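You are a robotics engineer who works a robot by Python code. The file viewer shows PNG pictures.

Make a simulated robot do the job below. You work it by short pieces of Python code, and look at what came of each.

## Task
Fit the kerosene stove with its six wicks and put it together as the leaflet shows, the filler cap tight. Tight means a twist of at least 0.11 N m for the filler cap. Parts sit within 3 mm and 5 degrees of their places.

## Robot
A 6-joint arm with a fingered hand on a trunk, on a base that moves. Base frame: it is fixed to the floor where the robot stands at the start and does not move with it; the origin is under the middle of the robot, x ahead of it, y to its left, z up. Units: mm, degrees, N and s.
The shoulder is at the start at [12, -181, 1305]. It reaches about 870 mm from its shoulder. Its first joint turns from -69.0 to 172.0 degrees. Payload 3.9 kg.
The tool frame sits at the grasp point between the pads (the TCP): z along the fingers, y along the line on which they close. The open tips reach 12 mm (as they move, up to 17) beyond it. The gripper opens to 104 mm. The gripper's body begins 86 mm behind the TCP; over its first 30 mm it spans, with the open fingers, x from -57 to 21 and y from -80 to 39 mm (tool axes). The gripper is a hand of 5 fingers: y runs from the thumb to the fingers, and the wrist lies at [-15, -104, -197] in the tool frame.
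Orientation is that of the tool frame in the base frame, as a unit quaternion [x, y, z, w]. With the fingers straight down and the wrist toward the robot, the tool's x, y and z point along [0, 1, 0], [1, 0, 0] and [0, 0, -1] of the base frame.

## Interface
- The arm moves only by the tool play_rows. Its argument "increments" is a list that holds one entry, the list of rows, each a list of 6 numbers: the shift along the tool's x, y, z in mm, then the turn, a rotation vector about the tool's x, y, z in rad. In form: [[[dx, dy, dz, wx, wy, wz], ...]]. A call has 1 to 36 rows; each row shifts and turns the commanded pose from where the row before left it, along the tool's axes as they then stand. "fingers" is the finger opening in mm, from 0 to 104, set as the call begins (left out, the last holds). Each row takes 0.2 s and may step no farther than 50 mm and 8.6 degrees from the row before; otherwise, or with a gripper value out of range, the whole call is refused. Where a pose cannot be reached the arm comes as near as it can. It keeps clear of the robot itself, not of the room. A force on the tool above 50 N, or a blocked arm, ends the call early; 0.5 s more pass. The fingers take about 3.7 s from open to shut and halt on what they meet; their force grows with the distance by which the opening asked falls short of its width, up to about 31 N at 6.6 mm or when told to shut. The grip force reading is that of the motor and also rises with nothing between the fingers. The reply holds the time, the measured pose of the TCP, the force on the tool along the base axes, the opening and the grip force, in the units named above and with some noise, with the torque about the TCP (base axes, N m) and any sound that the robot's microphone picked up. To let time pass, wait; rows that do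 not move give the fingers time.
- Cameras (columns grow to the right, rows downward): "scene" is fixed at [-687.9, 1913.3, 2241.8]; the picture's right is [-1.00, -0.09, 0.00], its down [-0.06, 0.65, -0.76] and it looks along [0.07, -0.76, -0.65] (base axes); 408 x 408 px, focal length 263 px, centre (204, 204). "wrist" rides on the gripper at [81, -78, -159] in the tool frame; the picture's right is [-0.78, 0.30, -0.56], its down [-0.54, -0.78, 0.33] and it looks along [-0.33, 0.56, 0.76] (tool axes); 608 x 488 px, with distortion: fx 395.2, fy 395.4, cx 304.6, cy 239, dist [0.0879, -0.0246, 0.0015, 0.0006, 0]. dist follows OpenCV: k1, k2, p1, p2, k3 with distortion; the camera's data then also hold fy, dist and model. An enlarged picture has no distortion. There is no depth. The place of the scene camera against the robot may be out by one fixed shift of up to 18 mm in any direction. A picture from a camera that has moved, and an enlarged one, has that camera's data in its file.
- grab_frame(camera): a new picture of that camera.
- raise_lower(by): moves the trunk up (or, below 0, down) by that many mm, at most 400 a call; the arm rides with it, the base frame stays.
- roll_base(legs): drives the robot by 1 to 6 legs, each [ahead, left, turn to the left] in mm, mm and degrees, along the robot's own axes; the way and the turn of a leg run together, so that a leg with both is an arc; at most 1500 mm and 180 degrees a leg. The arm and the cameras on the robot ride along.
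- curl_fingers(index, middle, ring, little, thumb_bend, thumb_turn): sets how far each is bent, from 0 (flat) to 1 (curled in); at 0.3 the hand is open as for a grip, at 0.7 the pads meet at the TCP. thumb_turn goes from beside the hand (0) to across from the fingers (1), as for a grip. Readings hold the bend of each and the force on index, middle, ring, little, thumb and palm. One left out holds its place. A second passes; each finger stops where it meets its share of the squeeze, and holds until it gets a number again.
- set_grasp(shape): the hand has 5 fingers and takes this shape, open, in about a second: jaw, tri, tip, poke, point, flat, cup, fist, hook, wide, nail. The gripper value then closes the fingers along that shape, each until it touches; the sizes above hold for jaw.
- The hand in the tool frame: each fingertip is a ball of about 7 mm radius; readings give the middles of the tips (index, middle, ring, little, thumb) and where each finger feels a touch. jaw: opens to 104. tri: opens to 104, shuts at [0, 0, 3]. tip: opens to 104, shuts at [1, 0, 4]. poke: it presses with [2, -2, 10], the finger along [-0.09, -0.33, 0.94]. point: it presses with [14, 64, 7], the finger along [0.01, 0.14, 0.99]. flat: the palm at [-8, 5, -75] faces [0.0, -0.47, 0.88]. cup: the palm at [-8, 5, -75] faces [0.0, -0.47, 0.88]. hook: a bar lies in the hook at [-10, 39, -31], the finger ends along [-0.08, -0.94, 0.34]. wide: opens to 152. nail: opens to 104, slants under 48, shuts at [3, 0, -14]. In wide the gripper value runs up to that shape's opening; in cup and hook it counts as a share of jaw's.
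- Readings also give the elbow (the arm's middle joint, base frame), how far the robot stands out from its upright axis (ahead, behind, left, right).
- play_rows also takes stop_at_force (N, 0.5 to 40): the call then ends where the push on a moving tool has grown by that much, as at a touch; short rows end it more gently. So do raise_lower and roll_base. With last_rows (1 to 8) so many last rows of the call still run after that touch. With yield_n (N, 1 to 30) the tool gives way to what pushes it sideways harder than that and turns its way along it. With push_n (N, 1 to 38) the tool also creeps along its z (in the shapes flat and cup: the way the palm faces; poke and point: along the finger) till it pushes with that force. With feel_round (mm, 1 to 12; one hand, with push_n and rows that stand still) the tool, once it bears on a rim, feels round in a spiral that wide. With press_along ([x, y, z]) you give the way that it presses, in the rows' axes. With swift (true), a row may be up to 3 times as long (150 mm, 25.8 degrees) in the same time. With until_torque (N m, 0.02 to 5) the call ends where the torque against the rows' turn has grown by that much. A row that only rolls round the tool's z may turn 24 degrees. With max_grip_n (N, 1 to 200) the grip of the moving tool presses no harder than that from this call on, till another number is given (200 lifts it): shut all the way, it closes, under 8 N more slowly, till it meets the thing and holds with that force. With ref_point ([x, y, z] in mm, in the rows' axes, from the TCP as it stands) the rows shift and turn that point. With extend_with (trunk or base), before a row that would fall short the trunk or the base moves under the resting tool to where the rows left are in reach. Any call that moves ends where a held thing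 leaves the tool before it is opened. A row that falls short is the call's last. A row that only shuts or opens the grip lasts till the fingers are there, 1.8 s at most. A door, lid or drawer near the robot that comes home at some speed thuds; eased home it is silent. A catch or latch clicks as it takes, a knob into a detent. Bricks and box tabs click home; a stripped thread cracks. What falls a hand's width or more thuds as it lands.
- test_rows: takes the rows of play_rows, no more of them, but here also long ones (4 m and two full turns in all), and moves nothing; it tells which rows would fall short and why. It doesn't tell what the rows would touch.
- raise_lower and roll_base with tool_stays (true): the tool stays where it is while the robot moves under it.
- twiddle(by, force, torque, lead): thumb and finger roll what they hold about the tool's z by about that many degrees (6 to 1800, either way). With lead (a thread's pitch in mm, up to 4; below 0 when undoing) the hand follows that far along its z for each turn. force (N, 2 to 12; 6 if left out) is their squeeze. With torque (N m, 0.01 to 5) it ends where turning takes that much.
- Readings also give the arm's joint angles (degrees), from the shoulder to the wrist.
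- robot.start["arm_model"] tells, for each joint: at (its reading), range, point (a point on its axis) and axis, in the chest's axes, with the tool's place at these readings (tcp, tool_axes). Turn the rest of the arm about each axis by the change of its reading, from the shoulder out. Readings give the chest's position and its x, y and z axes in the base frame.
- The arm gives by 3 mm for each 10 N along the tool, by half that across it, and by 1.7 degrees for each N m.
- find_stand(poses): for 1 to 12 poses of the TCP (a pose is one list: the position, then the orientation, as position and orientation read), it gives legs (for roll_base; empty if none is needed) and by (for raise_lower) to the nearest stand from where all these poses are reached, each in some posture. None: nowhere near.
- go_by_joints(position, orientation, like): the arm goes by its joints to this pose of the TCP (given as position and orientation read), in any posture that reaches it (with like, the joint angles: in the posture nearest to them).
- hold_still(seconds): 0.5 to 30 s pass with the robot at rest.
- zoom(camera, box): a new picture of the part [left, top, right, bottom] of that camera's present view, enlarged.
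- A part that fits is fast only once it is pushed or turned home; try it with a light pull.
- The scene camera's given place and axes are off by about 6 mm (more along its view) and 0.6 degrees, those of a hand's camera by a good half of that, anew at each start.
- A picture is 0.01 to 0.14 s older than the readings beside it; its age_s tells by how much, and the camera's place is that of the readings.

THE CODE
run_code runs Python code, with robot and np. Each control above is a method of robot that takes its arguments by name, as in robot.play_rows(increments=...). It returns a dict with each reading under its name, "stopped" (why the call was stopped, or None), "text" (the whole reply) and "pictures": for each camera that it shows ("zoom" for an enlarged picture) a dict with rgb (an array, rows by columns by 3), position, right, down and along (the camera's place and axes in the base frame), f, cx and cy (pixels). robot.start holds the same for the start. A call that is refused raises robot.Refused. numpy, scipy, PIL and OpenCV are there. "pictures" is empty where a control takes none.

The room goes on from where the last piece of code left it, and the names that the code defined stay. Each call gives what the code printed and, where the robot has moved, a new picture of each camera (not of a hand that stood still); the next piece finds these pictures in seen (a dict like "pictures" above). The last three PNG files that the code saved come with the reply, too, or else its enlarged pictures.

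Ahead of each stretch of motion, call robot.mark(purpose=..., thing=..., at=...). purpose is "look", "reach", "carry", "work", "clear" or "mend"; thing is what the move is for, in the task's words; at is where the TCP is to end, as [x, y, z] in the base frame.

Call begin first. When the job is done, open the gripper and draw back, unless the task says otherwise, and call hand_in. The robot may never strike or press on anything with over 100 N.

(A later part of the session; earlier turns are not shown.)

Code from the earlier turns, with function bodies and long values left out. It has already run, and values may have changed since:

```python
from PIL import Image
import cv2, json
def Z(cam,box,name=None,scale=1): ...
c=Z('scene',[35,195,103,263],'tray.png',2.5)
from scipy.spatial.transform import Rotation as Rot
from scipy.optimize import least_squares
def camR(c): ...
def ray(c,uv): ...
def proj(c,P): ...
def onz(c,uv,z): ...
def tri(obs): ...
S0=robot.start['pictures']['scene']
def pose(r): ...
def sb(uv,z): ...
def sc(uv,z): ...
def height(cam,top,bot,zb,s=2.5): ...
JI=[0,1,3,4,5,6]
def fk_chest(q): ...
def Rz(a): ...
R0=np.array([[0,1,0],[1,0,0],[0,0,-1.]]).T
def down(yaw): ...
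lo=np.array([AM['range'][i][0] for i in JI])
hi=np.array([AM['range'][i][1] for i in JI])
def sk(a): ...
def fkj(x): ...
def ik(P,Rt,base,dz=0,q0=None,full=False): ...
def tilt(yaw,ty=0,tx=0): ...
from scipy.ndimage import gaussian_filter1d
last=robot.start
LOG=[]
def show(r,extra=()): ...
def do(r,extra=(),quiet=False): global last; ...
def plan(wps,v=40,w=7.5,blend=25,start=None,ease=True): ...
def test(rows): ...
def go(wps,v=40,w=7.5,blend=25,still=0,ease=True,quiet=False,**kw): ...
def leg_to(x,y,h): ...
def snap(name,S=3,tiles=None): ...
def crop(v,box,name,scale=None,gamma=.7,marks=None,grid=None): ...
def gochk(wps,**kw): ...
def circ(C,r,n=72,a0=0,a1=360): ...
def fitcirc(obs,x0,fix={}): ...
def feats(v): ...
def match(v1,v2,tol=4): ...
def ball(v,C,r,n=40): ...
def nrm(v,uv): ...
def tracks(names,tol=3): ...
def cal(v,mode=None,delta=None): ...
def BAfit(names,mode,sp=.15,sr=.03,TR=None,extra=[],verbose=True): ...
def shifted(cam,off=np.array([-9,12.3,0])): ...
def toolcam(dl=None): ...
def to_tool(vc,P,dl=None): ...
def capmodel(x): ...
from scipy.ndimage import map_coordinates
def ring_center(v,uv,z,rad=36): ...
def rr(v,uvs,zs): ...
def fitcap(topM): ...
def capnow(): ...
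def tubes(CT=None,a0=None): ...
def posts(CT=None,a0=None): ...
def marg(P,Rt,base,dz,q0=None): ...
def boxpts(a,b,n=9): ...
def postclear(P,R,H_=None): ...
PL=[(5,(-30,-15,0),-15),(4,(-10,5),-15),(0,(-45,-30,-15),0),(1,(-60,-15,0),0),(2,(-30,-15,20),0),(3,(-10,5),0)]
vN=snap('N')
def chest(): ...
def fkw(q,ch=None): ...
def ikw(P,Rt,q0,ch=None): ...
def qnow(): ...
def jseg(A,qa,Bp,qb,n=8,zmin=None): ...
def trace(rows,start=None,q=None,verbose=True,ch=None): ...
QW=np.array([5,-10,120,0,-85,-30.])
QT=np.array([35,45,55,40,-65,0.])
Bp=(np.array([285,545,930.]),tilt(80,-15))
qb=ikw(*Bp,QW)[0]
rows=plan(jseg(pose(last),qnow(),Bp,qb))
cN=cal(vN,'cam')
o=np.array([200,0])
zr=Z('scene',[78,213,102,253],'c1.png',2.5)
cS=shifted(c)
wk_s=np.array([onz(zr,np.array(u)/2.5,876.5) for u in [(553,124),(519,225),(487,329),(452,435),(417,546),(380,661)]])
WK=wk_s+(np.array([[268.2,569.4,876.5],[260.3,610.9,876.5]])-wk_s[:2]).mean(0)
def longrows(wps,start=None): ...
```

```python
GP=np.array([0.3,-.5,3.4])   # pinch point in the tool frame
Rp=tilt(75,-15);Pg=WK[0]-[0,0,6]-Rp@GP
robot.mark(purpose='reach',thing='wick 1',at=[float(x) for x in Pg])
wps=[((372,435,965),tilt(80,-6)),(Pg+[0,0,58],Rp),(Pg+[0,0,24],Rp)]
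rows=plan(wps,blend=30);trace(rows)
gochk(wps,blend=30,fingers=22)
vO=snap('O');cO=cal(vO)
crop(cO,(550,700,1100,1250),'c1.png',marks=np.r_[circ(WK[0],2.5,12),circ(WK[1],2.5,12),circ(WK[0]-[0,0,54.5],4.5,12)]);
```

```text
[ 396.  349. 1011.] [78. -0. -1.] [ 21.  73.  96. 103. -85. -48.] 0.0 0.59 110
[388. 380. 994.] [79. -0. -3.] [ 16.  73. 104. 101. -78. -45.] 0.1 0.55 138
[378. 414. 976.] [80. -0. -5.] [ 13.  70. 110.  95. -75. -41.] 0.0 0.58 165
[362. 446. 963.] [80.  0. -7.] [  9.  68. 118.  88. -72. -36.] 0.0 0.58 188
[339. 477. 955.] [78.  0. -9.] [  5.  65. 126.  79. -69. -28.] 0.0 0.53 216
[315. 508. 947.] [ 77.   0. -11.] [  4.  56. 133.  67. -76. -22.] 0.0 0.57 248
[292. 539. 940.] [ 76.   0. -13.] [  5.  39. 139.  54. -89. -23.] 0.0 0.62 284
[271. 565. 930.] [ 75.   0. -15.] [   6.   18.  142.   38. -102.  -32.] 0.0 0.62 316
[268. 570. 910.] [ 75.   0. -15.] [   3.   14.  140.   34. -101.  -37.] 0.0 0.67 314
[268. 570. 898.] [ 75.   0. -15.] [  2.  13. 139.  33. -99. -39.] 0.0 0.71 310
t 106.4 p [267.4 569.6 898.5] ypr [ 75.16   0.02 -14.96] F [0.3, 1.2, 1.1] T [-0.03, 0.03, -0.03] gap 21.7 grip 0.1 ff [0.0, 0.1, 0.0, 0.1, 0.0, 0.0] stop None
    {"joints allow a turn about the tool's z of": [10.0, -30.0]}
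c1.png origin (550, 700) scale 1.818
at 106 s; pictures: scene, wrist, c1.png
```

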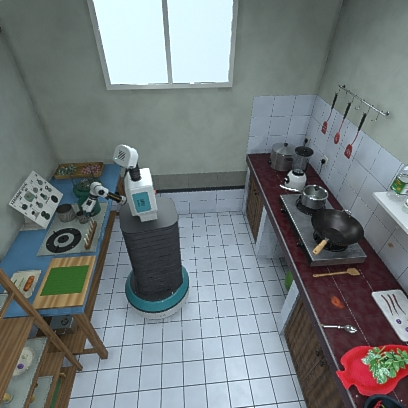

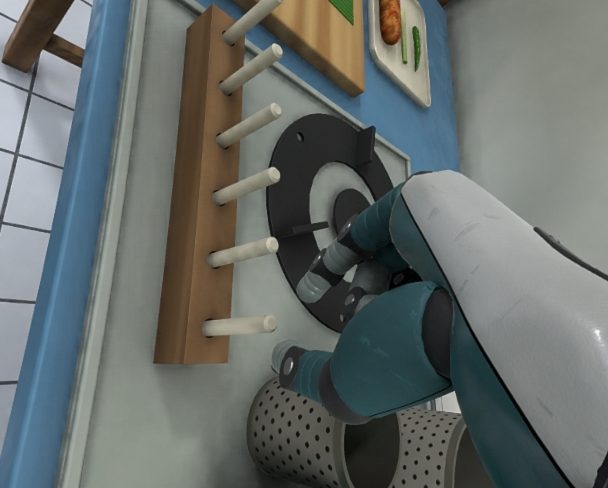

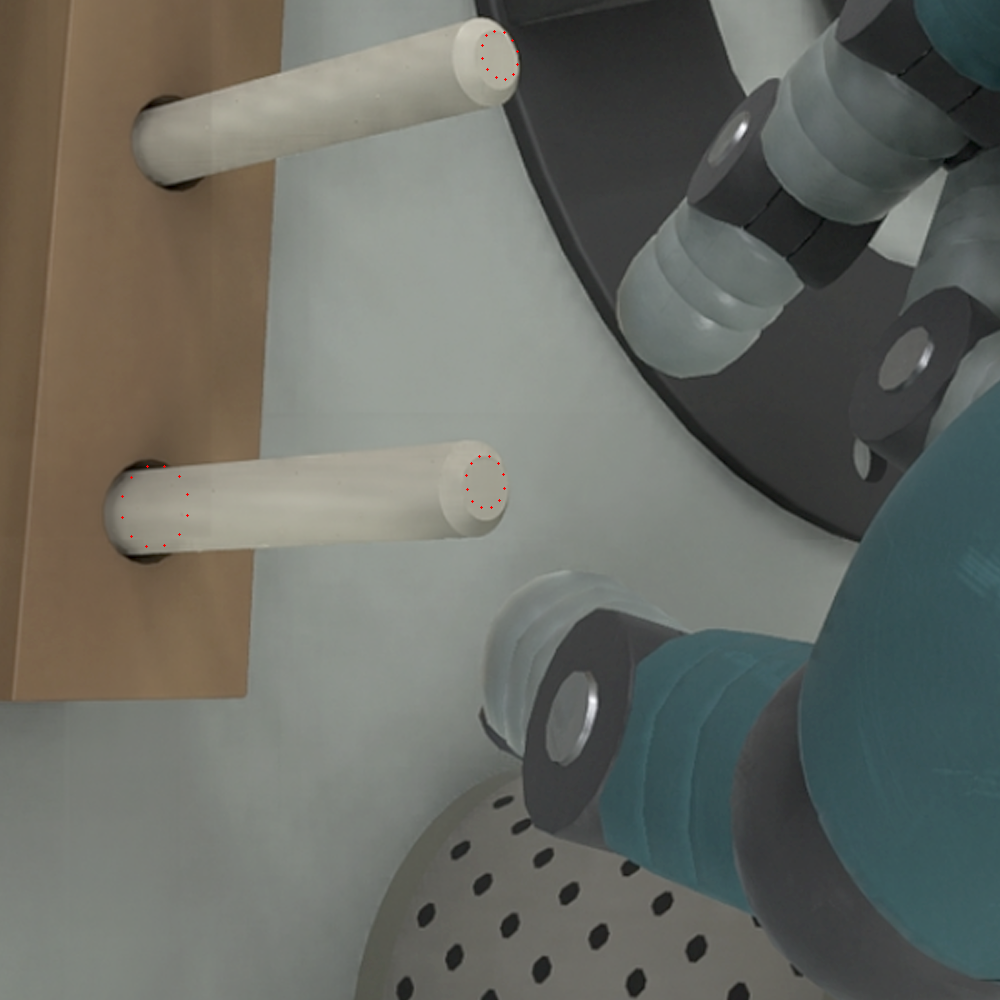

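```python
print(onz(cO,np.array([486,488])/1.818+[550,700],876.5))
W_=onz(cO,np.array([486,488])/1.818+[550,700],876.5)
Pg=W_-[0,0,6.5]-Rp@GP
go([(Pg,Rp)],v=12,fingers=17);print(Pg,last['fingertips'])
v=snap('tmp',tiles=[(1,1),(1,2),(0,1),(0,2)]);cv_=cal(v);p,R=pose(last);tips=np.array(last['fingertips'])@R.T+p
crop(cv_,(600,760,1050,1150),'c1.png',marks=np.r_[circ(W_,2.8,12),np.linspace(tips[0],tips[4],30),[W_-[0,0,6.5]]]);
```

```text
[268.29 568.59 876.5 ]
t 107.7 p [268.9 570.4 876.2] ypr [ 74.83  -0.18 -15.29] F [-0.4, -0.6, 4.5] T [0.0, 0.03, -0.01] gap 16.1 grip 3.1 ff [2.9, 0.0, 0.1, 0.0, 3.0, 0.0] stop None
    {'touch': [[1.1, 3.1, 2.3], None, None, None, [1.1, -5.0, 0.9]], "joints allow a turn about the tool's z of": [10.0, -30.0]}
[267.85 569.23 873.36] [[0.7, 9.1, 2.2], [-8.0, -3.4, -54.0], [-24.7, -6.3, -61.5], [-36.0, -6.9, -67.8], [0.4, -10.7, 1.2]]
c1.png origin (600, 760) scale 2.444
at 108 s; pictures: scene, wrist, c1.png
```

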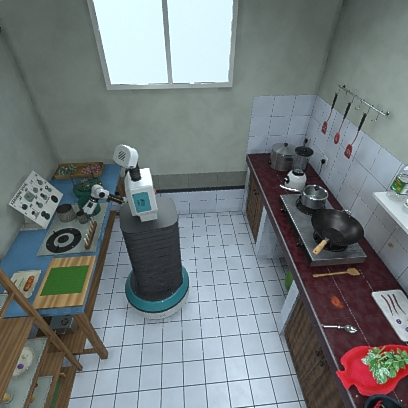

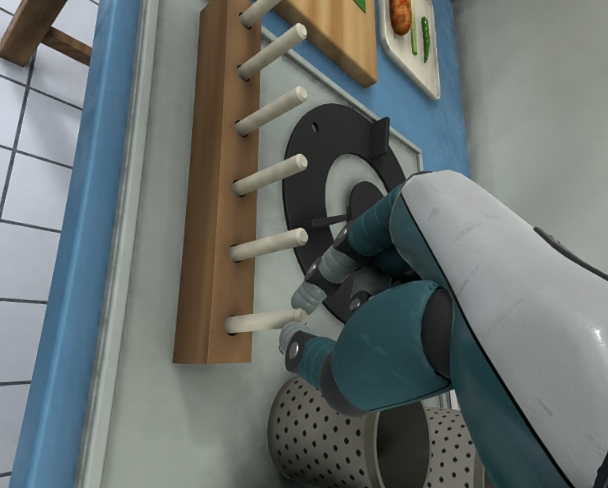

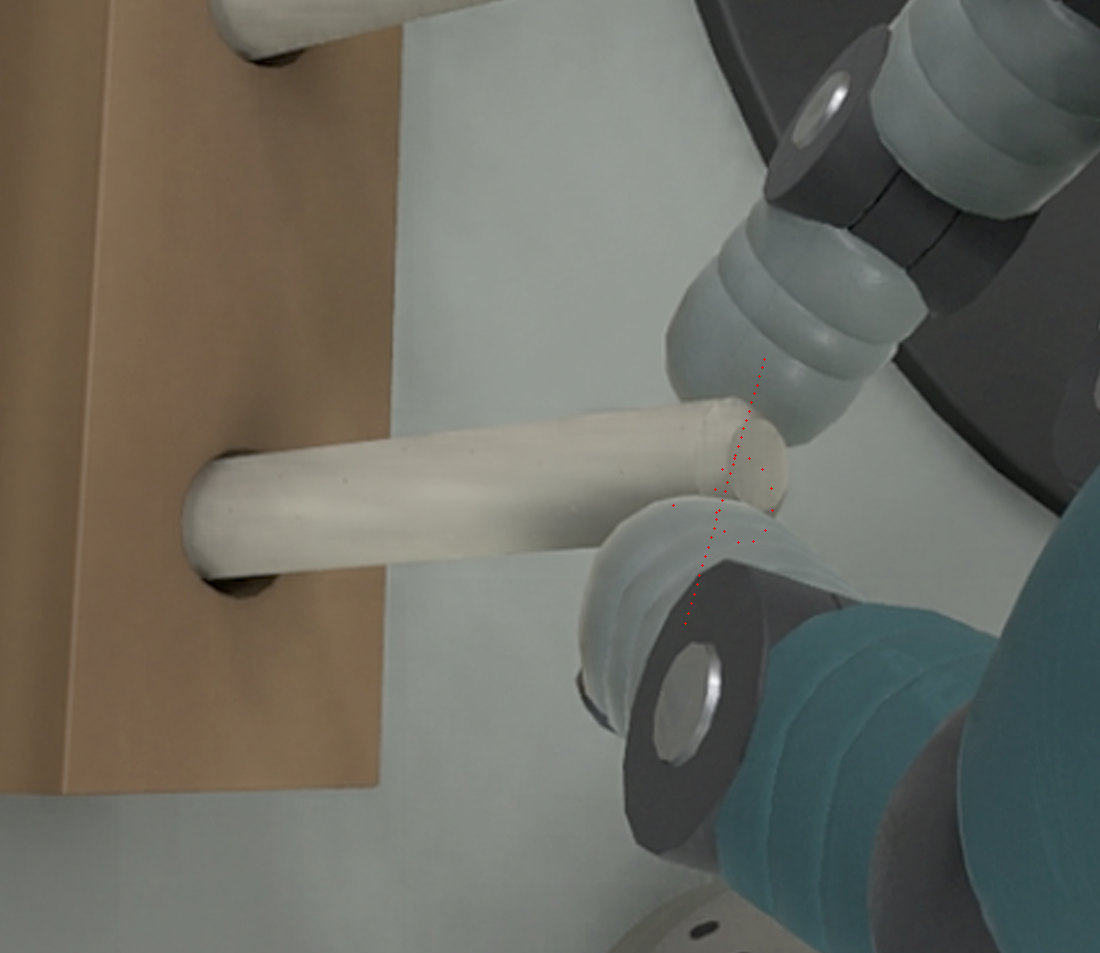

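```python
print(LOG[-2]['fingertips'],LOG[-2]['bend'],last['bend'])
do(robot.play_rows(increments=[[[0]*6]*2],fingers=23),['fingertips','bend'])
v=snap('tmp',tiles=[(1,1),(1,2),(0,1),(0,2)]);cv_=cal(v);p,R=pose(last);tips=np.array(last['fingertips'])@R.T+p
crop(cv_,(600,760,1050,1150),'c1.png',marks=np.r_[circ(W_,2.8,12),np.linspace(tips[0],tips[4],30),[W_-[0,0,6.5]]]);
```

```text
[[-1.0, 17.5, 3.4], [-7.8, -4.1, -46.7], [-24.2, -6.4, -55.2], [-35.8, -8.6, -61.5], [0.1, -19.1, 3.2]] [0.61, 0.93, 0.95, 0.96, 0.61, 1.0] [0.7, 0.97, 0.99, 1.0, 0.64, 1.0]
t 109.4 p [268.9 569.9 876.6] ypr [ 74.83  -0.05 -15.17] F [0.4, -0.1, 1.1] T [0.0, 0.0, -0.02] gap 24.6 grip 0.0 ff [0.0, 0.1, 0.0, 0.1, 0.0, 0.0] stop None
    fingertips [[-0.6, 18.9, 3.7], [-8.7, -3.8, -48.1], [-25.0, -6.6, -56.0], [-35.1, -9.2, -62.3], [-0.6, -19.4, 3.3]]
    bend [0.61, 0.93, 0.95, 0.96, 0.61, 1.0]
    {'mean force': [0.15, -0.13, -0.16], "joints allow a turn about the tool's z of": [10.0, -30.0]}
c1.png origin (600, 760) scale 2.444
at 109 s; pictures: scene, wrist, c1.png
```

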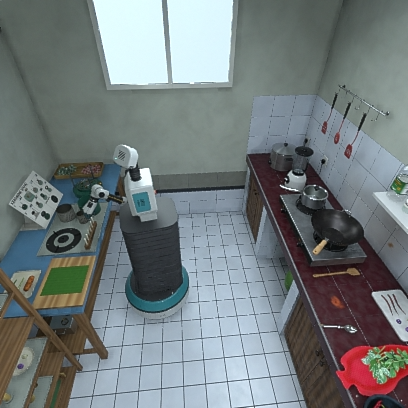

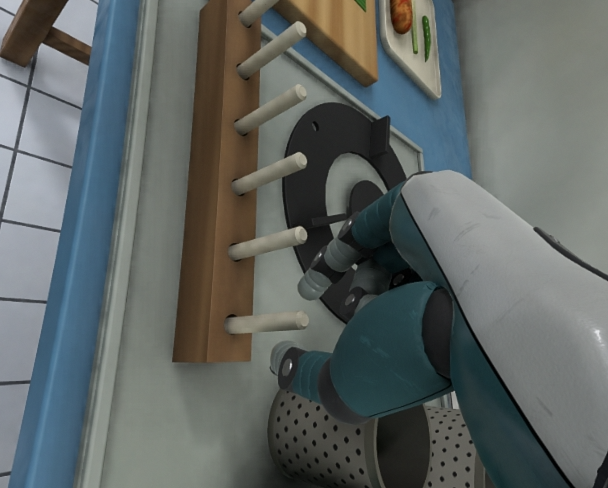

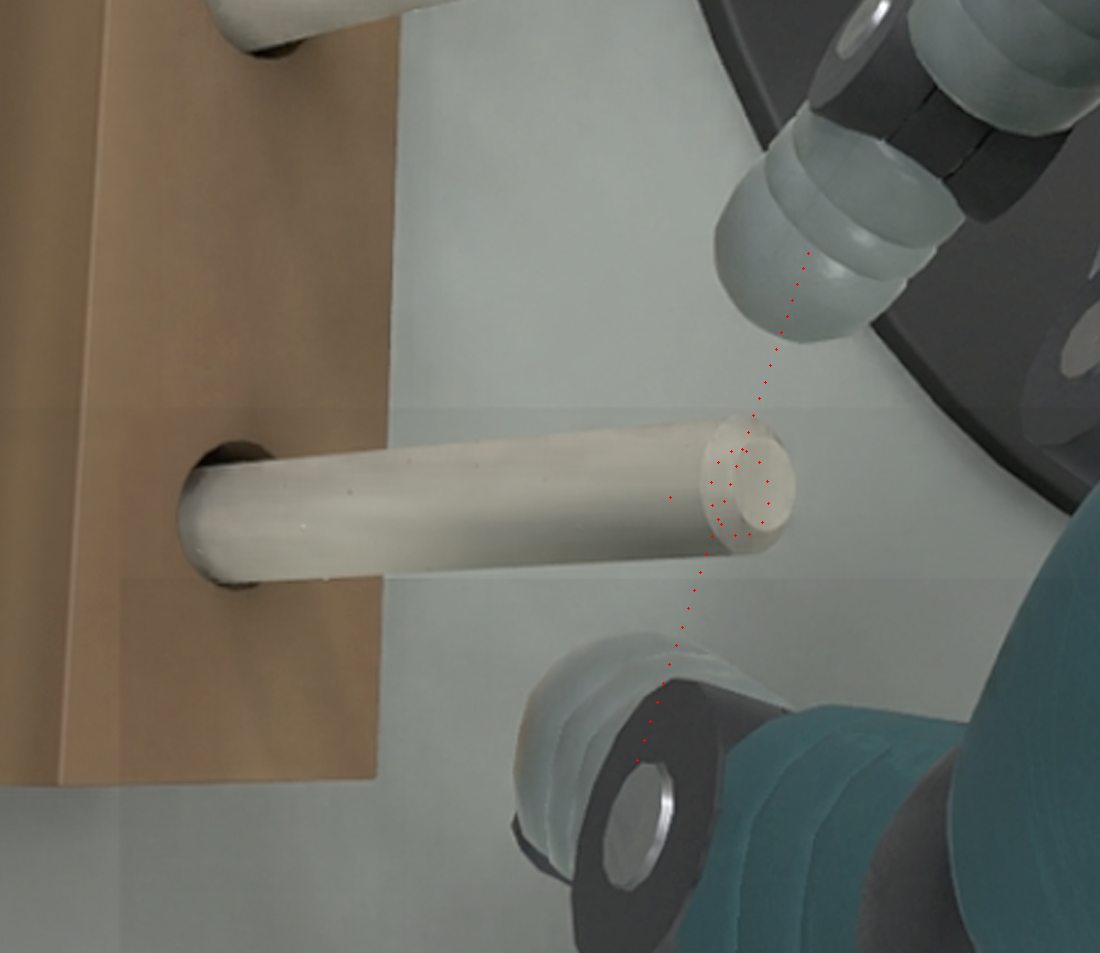

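```python
W_=onz(cv_,np.array([764,484])/2.444+[600,760],876.5);print(W_)
GP=np.array([0,-.6,3.2])
Pg=W_-[0,0,7]-Rp@GP;print(Pg)
go([(Pg,None)],v=4)
do(robot.play_rows(increments=[[[0]*6]],fingers=0,max_grip_n=7),['fingertips','bend'])
v=snap('tmp',tiles=[(1,1),(1,2),(0,1),(0,2)]);cv_=cal(v);p,R=pose(last);tips=np.array(last['fingertips'])@R.T+p
crop(cv_,(600,760,1050,1150),'c1.png',marks=np.r_[circ(W_,2.8,12),np.linspace(tips[0],tips[4],30),[W_-[0,0,6.5]]]);
```

```text
[270.47 569.71 876.5 ]
[269.82 570.5  872.59]
t 110.5 p [267.7 569.8 869.6] ypr [ 74.85  -0.25 -14.92] F [0.2, 1.1, 0.2] T [0.0, -0.02, -0.04] gap 24.6 grip 0.1 ff [0.1, 0.0, 0.0, 0.0, 0.1, 0.0] stop None
    {"joints allow a turn about the tool's z of": [10.0, -30.0]}
t 112.3 p [267.8 569.7 869.7] ypr [ 74.84  -0.15 -15.05] F [-0.1, 0.1, -0.8] T [0.01, 0.0, -0.03] gap 6.6 grip 7.3 ff [5.9, 0.0, 0.0, 0.1, 5.9, 0.1] stop None
    fingertips [[0.8, 9.6, 4.5], [-8.0, -3.0, -54.0], [-25.1, -6.5, -61.7], [-36.1, -9.3, -67.2], [0.0, -9.1, 3.2]]
    bend [0.67, 0.97, 0.99, 1.0, 0.68, 1.0]
    {'mean force': [-0.17, -0.04, 0.2], 'touch': [[1.4, 6.5, 4.3], None, None, None, [0.6, -3.5, 2.6]], "joints allow a turn about the tool's z of": [10.0, -30.0]}
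c1.png origin (600, 760) scale 2.444
at 112 s; pictures: scene, wrist, c1.png
```

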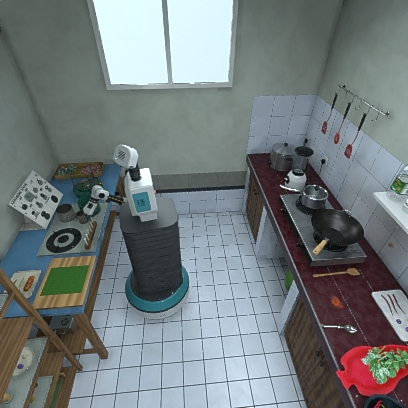

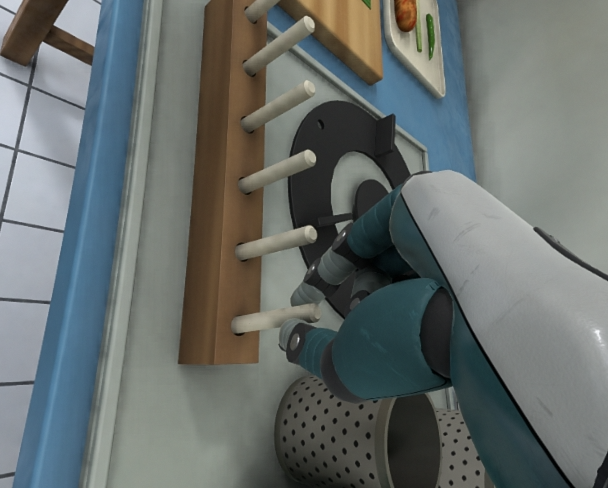

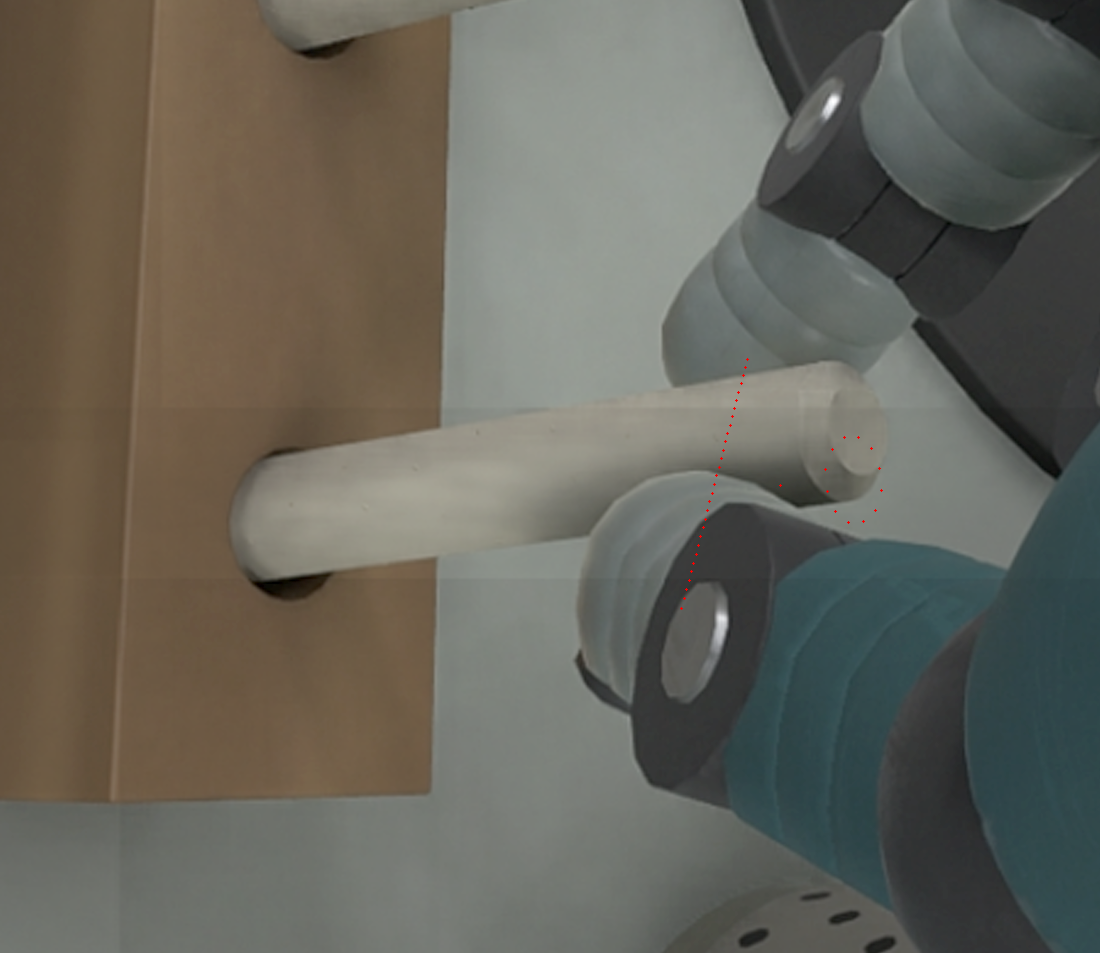

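```python
CMD=list(pose(last))
def play(rows,extra=(),quiet=False,**kw):
    global CMD
    r=do(robot.play_rows(increments=[rows],**kw),extra,quiet)
    p,R=CMD
    for x in rows: p=p+R@np.array(x[:3]);R=R@Rot.from_rotvec(x[3:]).as_matrix()
    pm,Rm=pose(r)
    if r['stopped'] or np.linalg.norm(pm-p)>7 or 'push_n' in kw or 'yield_n' in kw: CMD=[pm,Rm]
    else:
        if not quiet: print('    meas-cmd',pm-p,Rot.from_matrix(Rm@R.T).as_rotvec(degrees=True))
        g=.3 if np.abs(np.array(rows)).sum()>0 else 0
        CMD=[p+g*(pm-p),Rot.from_rotvec(g*Rot.from_matrix(Rm@R.T).as_rotvec()).as_matrix()@R]
    return r
def go(wps,v=40,w=7.5,blend=25,still=0,pre=0,ease=True,check=True,meas=False,**kw):
    rows=[[0.]*6]*pre+plan(wps,v,w,blend,start=pose(last) if meas else tuple(CMD),ease=ease)+[[0.]*6]*still
    assert len(rows)<=36,len(rows)
    if check:
        t=test(rows)
        if not t.startswith('every row'): print('NOT MOVED:',t); raise RuntimeError('short')
    return play(rows,**kw)
robot.mark(purpose='carry',thing='wick 1',at=[float(x) for x in tubes()[5]+[0,0,14]])
p,R=CMD
wps=[(p+[0,0,60],R),((335,520,985),tilt(70,-15)),((420,400,1025),tilt(45,-15)),((515,270,1025),tilt(15,-15)),((520,130,1015),tilt(-10,-15))]
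rows=plan(wps,start=tuple(CMD),blend=20);trace(rows);print(test(rows))
```

```text
[268. 570. 887.] [ 75.  -0. -15.] [  0.  12. 138.  32. -97. -40.] 0.0 0.76 307
[269. 569. 921.] [ 75.  -0. -15.] [   4.   15.  141.   35. -102.  -35.] 0.0 0.65 317
[288. 555. 946.] [ 73.  -0. -15.] [   8.   25.  141.   43. -100.  -27.] 0.0 0.62 309
[313. 536. 967.] [ 72.  -0. -15.] [ 10.  36. 138.  50. -94. -21.] 0.0 0.63 295
[337. 515. 985.] [ 69.   0. -15.] [ 13.  45. 135.  56. -89. -17.] 0.1 0.62 280
[359. 486. 996.] [ 63.   0. -15.] [ 12.  54. 132.  58. -82. -11.] 0.0 0.55 248
[ 380.  457. 1006.] [ 57.   0. -15.] [ 11.  62. 129.  60. -76.  -6.] 0.0 0.46 217
[ 401.  427. 1016.] [ 51.   0. -15.] [ 11.  67. 125.  60. -73.  -2.] 0.1 0.39 189
[ 422.  397. 1024.] [ 44.   0. -15.] [ 13.  68. 120.  60. -74.   0.] 0.0 0.4 161
[ 444.  367. 1025.] [ 37.   0. -15.] [ 16.  65. 115.  56. -77.   1.] 0.0 0.5 134
[ 467.  336. 1025.] [ 30.   0. -15.] [ 21.  61. 108.  51. -80.   0.] 0.1 0.64 110
[ 489.  305. 1025.] [ 23.   0. -15.] [ 26.  56. 101.  44. -83.  -1.] 0.0 0.79 92
[ 510.  274. 1025.] [ 16.   0. -15.] [ 32.  53.  93.  38. -84.  -2.] 0.0 0.93 84
[ 516.  238. 1023.] [  9.   0. -15.] [ 33.  53.  87.  35. -83.  -0.] 0.1 0.92 72
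[ 517.  201. 1020.] [  3.   0. -15.] [ 34.  55.  82.  33. -82.   2.] 0.1 0.89 56
[ 519.  165. 1018.] [ -4.  -0. -15.] [ 36.  55.  77.  30. -80.   4.] 0.1 0.87 47
[ 520.  142. 1016.] [ -8.  -0. -15.] [ 38.  55.  72.  27. -79.   4.] 0.0 0.85 48
[ 520.  130. 1015.] [-10.  -0. -15.] [ 39.  55.  69.  26. -79.   5.] 0.0 0.84 54
every row is in reach
fingertips at the last pose, as now bent (base frame): [[530.0, 128.0, 1012.0], [518.0, 137.0, 1071.0], [512.0, 124.0, 1083.0], [508.0, 115.0, 1090.0], [511.0, 131.0, 1013.0]]
at 112 s; pictures: scene, wrist
```

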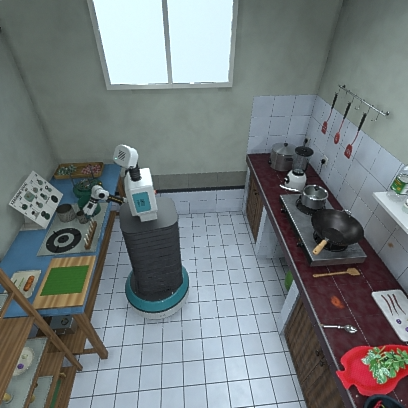

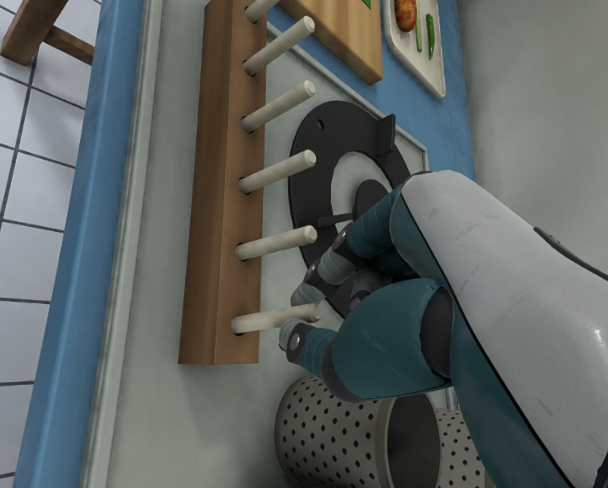

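```python
go([(CMD[0]+[0,-.7,45],None)],v=12)
vP=snap('P');crop(vP,(520,800,1020,1150),'c1.png',2.4)
def zscene(P,half=17,name='c2.png'):
    u=proj(shifted(S0),P)[0];return Z('scene',[int(u[0]-half),int(u[1]-half),int(u[0]+half),int(u[1]+half)],name,2.5)
zP=zscene(pose(last)[0]-[0,0,40],12)
```

```text
t 113.8 p [269.2 571.5 915.7] ypr [ 74.84  -0.15 -15.05] F [0.1, -0.1, 0.8] T [-0.01, 0.0, -0.01] gap 6.6 grip 7.1 ff [6.0, 0.0, 0.1, 0.0, 5.9, 0.0] stop None
    {'touch': [[0.5, 5.8, 2.9], None, None, None, [0.7, -3.2, 2.7]], "joints allow a turn about the tool's z of": [20.0, -30.0]}
    meas-cmd [1.4 2.5 1. ] [ 0.  0. -0.]
c1.png origin (520, 800) scale 2.4
at 114 s; pictures: scene, wrist, c1.png, c2.png
```

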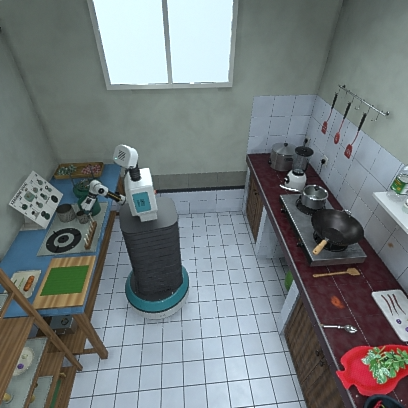

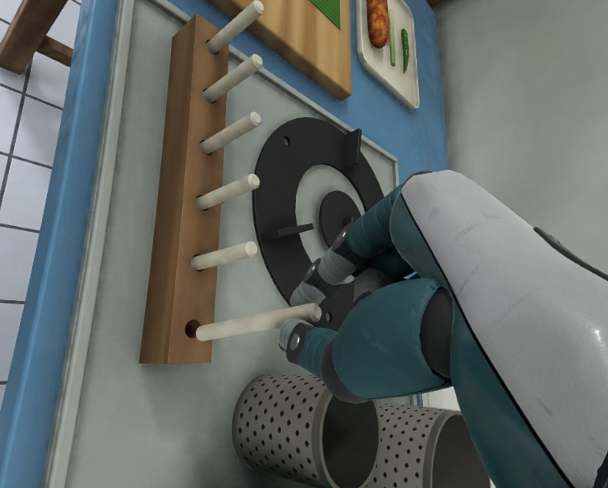

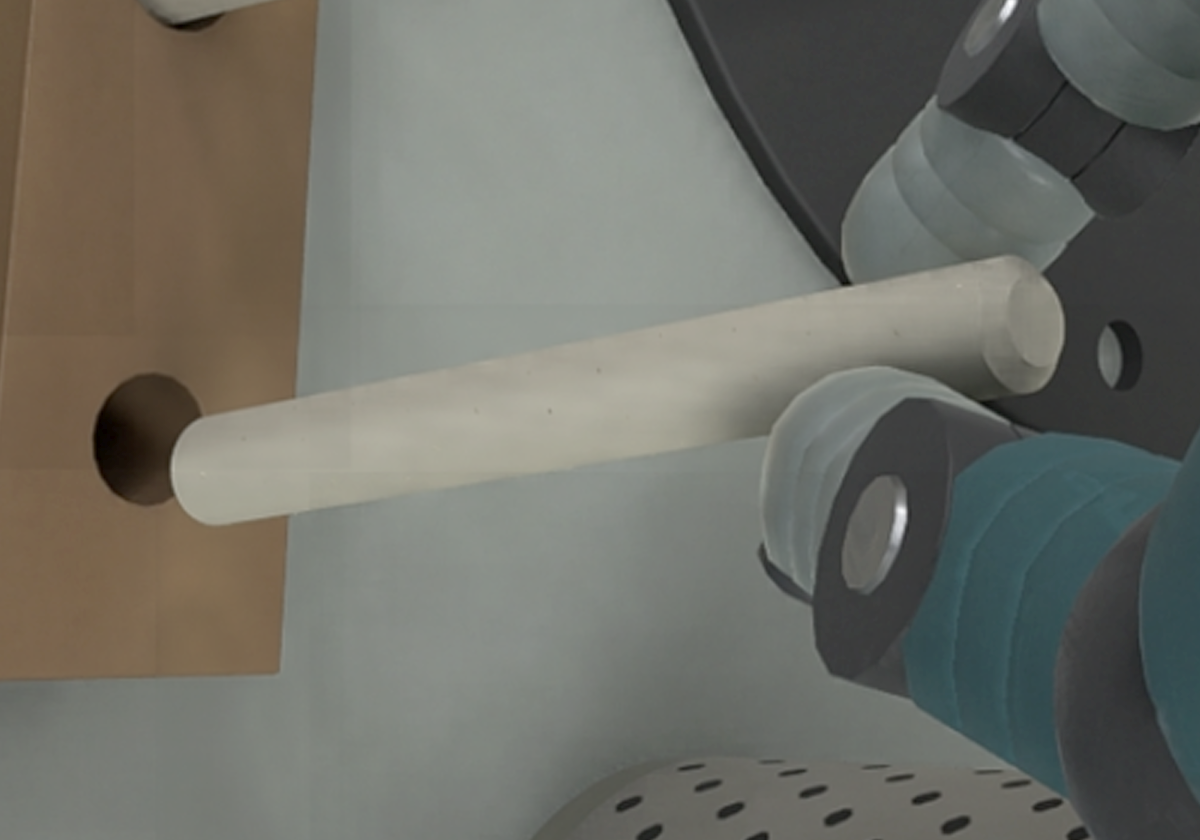

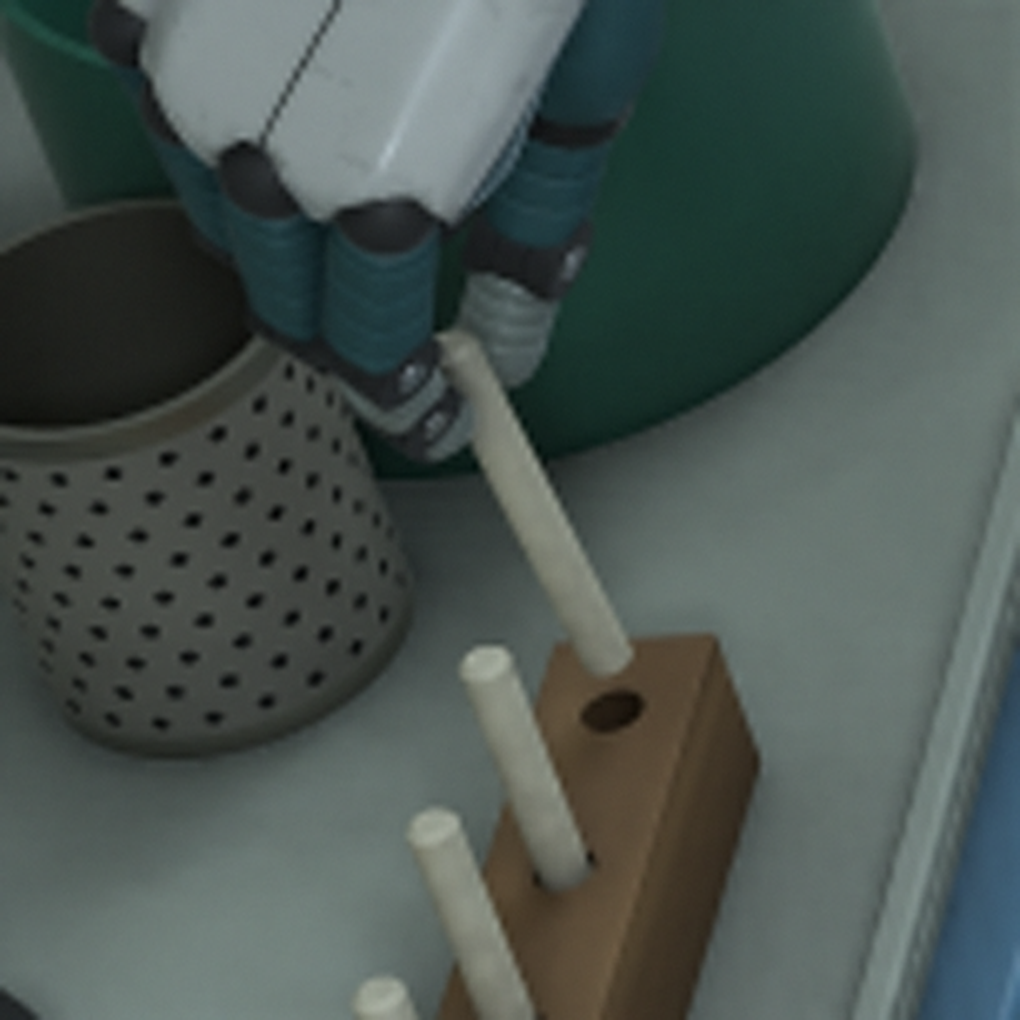

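```python
cP=cal(vP);o=np.array([520,800])
hole=onz(cP,np.array([149,438])/2.4+o,822);hs=onz(zP,np.array([612,711])/2.5,822);zPs=shifted(zP,hole-hs);print(hole,hole-hs)
Tp,e1=tri([(cP,np.array([1035,322])/2.4+o),(zPs,np.array([457,345])/2.5)]);Bt,e2=tri([(cP,np.array([213,470])/2.4+o),(zPs,np.array([608,656])/2.5)])
print(Tp,e1,Bt,e2,np.linalg.norm(Tp-Bt));p,R=pose(last);print(R.T@(Tp-p),R.T@(Bt-p))
def lab(v):
    if 'lab' not in v: v['lab']=cv2.GaussianBlur(cv2.cvtColor(v['rgb'],cv2.COLOR_RGB2LAB).astype('f4'),(0,0),.8)
    return v['lab']
def edges(img,uv,n,rng,wts=(1,2,2),sign=0,bias=0.):
    ts=np.arange(-rng,rng+.01,.25);X=uv[:,None,:]+ts[None,:,None]*n[:,None,:]
    pr=np.stack([map_coordinates(img[...,k_],[X[...,1],X[...,0]],order=1,mode='nearest')*wts[k_] for k_ in range(3)],-1)
    g=gaussian_filter1d(pr,2,axis=1,order=1)*4
    m=np.linalg.norm(g,axis=2) if sign==0 else np.maximum(sign*g.sum(2),0)
    j=(m*np.exp(-bias*(ts/rng)**2)).argmax(1);return uv+ts[j][:,None]*n,m[np.arange(len(j)),j]
def edgefit(v,model,x0,prior=None,rngs=(8,4,2.5),thr=1.2,**kw):
    "model(x)->(uv,n)"
    x=np.array(x0,float);img=lab(v)
    for rng in rngs:
        uv,n=model(x);q,m=edges(img,uv,n,rng,**kw);ok=m>thr
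        def res(y):
            u,_=model(y);r=((u-q)*n).sum(1)[ok]/.5;r=r/np.sqrt(1+r*r/4)
            return np.r_[r,prior(y) if prior else []]
        def res0(y):
            u,_=model(y);return np.r_[((u-q)*n).sum(1)[ok]/.5,prior(y) if prior else []]
        x=least_squares(res0,x,loss='soft_l1').x
        s_=least_squares(res,x);x=s_.x
    r=np.abs(((model(x)[0]-q)*n).sum(1)[ok]);return x,dict(n=int(ok.sum()),inl=int((r<1).sum()),med=round(float(np.median(r)),2),sd=np.sqrt(np.diag(np.linalg.pinv(s_.jac.T@s_.jac))))
def rodsil(cam,T,Bq,r):
    a=(Bq-T)/np.linalg.norm(Bq-T);w=cam['position']-T;w-=a*(w@a);D=np.linalg.norm(w);w/=D;sd=np.cross(a,w);P=[];N=[]
    for sg in (1,-1):
        nn=sg*sd*np.sqrt(1-(r/D)**2)+w*r/D
        for t in np.linspace(.02,.99,40): P.append(T+(Bq-T)*t+r*nn);N.append(nn)
    for t in np.radians(np.linspace(-80,80,24)):
        nn=np.cos(t)*w+np.sin(t)*sd;P.append(Bq+r*nn);N.append(nn+a*.0)
    for t in np.radians(np.linspace(-50,50,14)):
        nn=-np.cos(t)*w+np.sin(t)*sd;P.append(T+(r-1.65)*nn);N.append(nn)
    P=np.array(P);uv=proj(cam,P);n=proj(cam,P+.1*np.array(N))-uv;return uv,n/np.linalg.norm(n,axis=1)[:,None]
def overlay(v,box,uvs,name,scale=None):
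    l,t,r_,b_=[int(x) for x in box];scale=scale or min(1200/(r_-l),1000/(b_-t));im=crop(v,box,None,scale)
    for uv in uvs:
        x,y=(uv-[l,t])*scale
        if -5<x<3000 and -5<y<3000: cv2.circle(im,(int(round(x)),int(round(y))),1,(255,0,0),-1)
    if name: Image.fromarray(im).save(name);print(name,(l,t),round(scale,3))
    return im
tc=toolcam()
x0=np.r_[R.T@(Tp-p),R.T@(Bt-p),4.6]
xw,info=edgefit(vP,lambda x:rodsil(tc,x[:3],x[3:6],x[6]),x0,prior=lambda x:(x[:6]-x0[:6])/.5,rngs=(4,2));print(xw,info,np.linalg.norm(xw[:3]-xw[3:6]))
overlay(vP,(520,800,1020,1150),rodsil(tc,xw[:3],xw[3:6],xw[6])[0],'c1.png');
```

```text
[268.54 570.74 822.  ] [-9.67 13.78  0.  ]
[269.32 574.92 922.59] [1.61, 1.61] [267.82 567.38 833.71] [0.39, 0.39] 89.2122559272271
[-1.03  3.35 -6.85] [21.53 -4.55 79.1 ]
[-2.23  3.43 -7.32 21.07 -4.4  78.8   4.55] {'n': 114, 'inl': 105, 'med': 0.15, 'sd': array([0.22, 0.2 , 0.37, 0.12, 0.14, 0.45, 0.01])} 89.55948720075901
c1.png (520, 800) 2.4
at 114 s; pictures: c1.png
```

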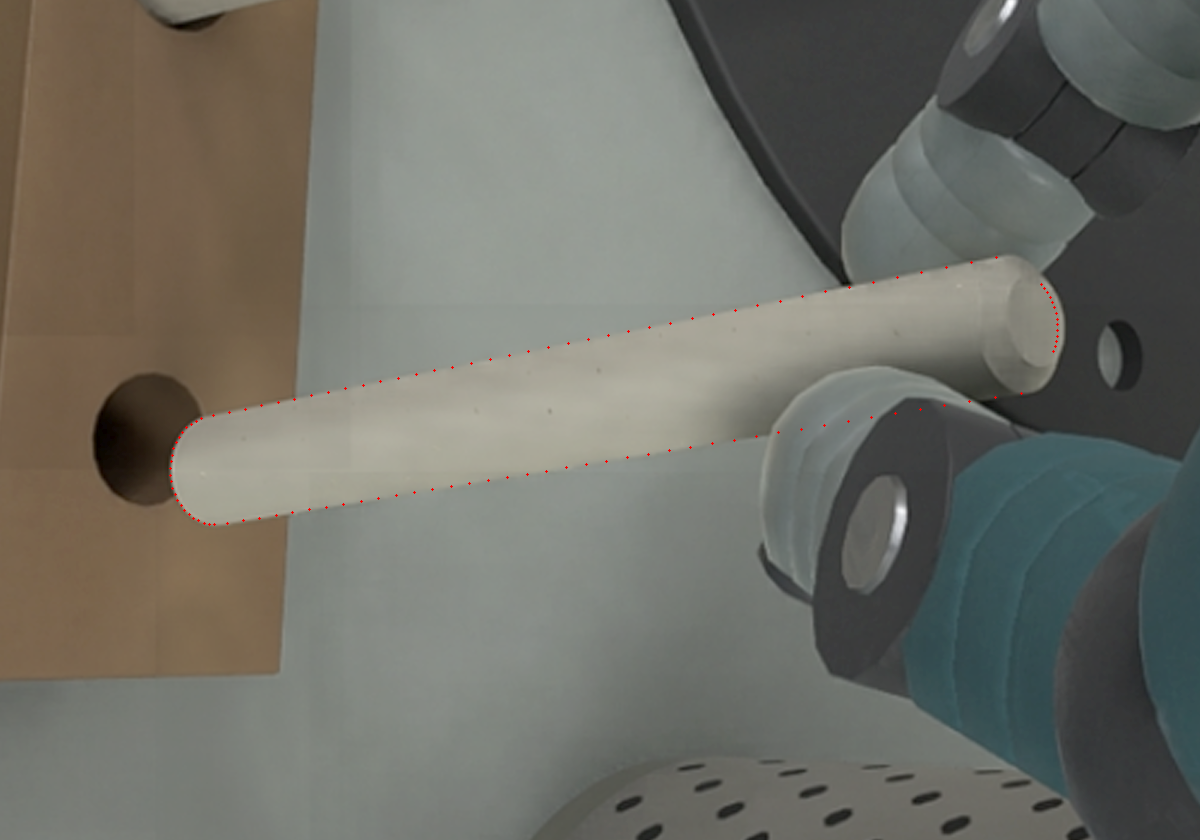

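```python
def rodsil(cam,T,Bq,r):
    a=(Bq-T)/np.linalg.norm(Bq-T);w=cam['position']-T;w-=a*(w@a);D=np.linalg.norm(w);w/=D;sd=np.cross(a,w);P=[];N=[]
    for sg in (1,-1):
        nn=sg*sd*np.sqrt(1-(r/D)**2)+w*r/D
        for t in np.linspace(.01,.99,40):
            if nn[1]<0 and t<.3: continue
            P.append(T+(Bq-T)*t+r*nn);N.append(nn)
    for t in np.radians(np.linspace(-80,80,24)):
        nn=np.cos(t)*w+np.sin(t)*sd;P.append(Bq+r*nn);N.append(nn)
    for t in np.radians(np.linspace(-80,80,24)):
        nn=-np.cos(t)*w+np.sin(t)*sd;P.append(T+r*nn);N.append(nn)
    P=np.array(P);uv=proj(cam,P);n=proj(cam,P+.1*np.array(N))-uv;return uv,n/np.linalg.norm(n,axis=1)[:,None]
def axis_at(x,z): return x[:3]+(x[3:6]-x[:3])*(z-x[2])/(x[5]-x[2])
x0=np.r_[-1.8,3.3,-5.9,21.07,-4.4,78.8]
for r_ in (4.45,4.5,4.55,4.6):
    xw,info=edgefit(vP,lambda x:rodsil(tc,x[:3],x[3:6],r_),x0,prior=lambda x:(x[:6]-x0[:6])/10,rngs=(4,2));print(r_,xw,info,np.linalg.norm(xw[:3]-xw[3:6]),axis_at(xw,3.3),(p+R@xw[3:6]))
def upright(yaw,a):
    "tool attitude near down(yaw) that makes the tool-frame axis a point straight down"
    a=a/np.linalg.norm(a);ax=np.cross(a,[0,0,1.]);return down(yaw)@Rot.from_rotvec(ax/np.linalg.norm(ax)*np.arccos(a[2])).as_matrix()
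aw=np.array([21.07+1.8,-4.4-3.3,84.7]);Rt=upright(-15,aw)
for y in (-30,-20,-10,0): print(y,postclear(tubes()[5]+[0,0,14],upright(y,aw)),ikw(tubes()[5]+[0,0,14],upright(y,aw),QT))
wps=[((290,555,948),tilt(73,-15)),((335,520,990),tilt(70,-15)),((425,405,1025),tilt(45,-15)),((515,270,1025),upright(15,aw)),((515,115,1005),upright(-15,aw))]
go(wps,blend=30)
vQ=snap('Q');cQ=cal(vQ);crop(cQ,(200,600,1100,1400),'c1.png',marks=np.vstack([circ(t_,7.6,16) for t_ in tubes()]));
```

```text
4.45 [-1.2   2.58 -8.28 22.59 -6.18 73.  ] {'n': 116, 'inl': 111, 'med': 0.17, 'sd': array([0.44, 0.41, 0.69, 0.25, 0.3 , 0.97])} 85.14312296896802 [2.19 1.33 3.3 ] [264.87 566.48 839.32]
4.5 [-2.08  3.43 -6.64 21.87 -5.34 75.79] {'n': 116, 'inl': 111, 'med': 0.13, 'sd': array([0.45, 0.42, 0.7 , 0.26, 0.3 , 0.99])} 86.29464543249092 [0.81 2.37 3.3 ] [266.46 566.92 836.81]
4.55 [-3.03  4.31 -4.92 21.22 -4.57 78.32] {'n': 116, 'inl': 111, 'med': 0.12, 'sd': array([0.45, 0.42, 0.71, 0.26, 0.31, 0.99])} 87.15638623373205 [-0.63  3.44  3.3 ] [267.9  567.33 834.54]
4.6 [-4.02  5.26 -3.12 20.59 -3.83 80.77] {'n': 116, 'inl': 110, 'med': 0.14, 'sd': array([0.45, 0.42, 0.71, 0.26, 0.31, 1.  ])} 87.89999898876303 [-2.14  4.56  3.3 ] [269.3  567.73 832.34]
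-30 13.757551943941127 (array([ 32.48,  46.23,  52.69,   6.79, -59.7 ,  27.49]), np.float64(0.043685893616717424), np.float64(0.9605563575765393))
-20 12.503482600409047 (array([ 27.39,  49.69,  57.35,  16.79, -55.76,  18.8 ]), np.float64(0.0015334748790145516), np.float64(0.9777561443018908))
-10 10.223048176285243 (array([ 23.55,  53.12,  59.92,  27.76, -51.57,   8.42]), np.float64(0.09454015479426947), np.float64(0.9291715263352284))
0 1.817712984005576 (array([ 21.47,  56.17,  60.33,  40.04, -48.13,  -4.79]), np.float64(0.09215188180645491), np.float64(0.8438281756655712))
t 118.4 p [ 517.2  114.8 1005. ] ypr [-14.19  -4.95 -15.2 ] F [-0.6, 0.1, 0.8] T [0.02, -0.01, -0.02] gap 4.4 grip 7.2 ff [5.8, 0.0, 0.1, 0.1, 5.7, 0.0] stop None
    {'touch': [[1.3, 4.5, 4.5], None, None, None, [0.6, -4.0, 2.2]], "joints allow a turn about the tool's z of": [80.0, -50.0]}
    meas-cmd [ 2.2 -0.2  0. ] [-0.08  0.09  0.14]
c1.png origin (200, 600) scale 1.222
at 118 s; pictures: scene, wrist, c1.png
```

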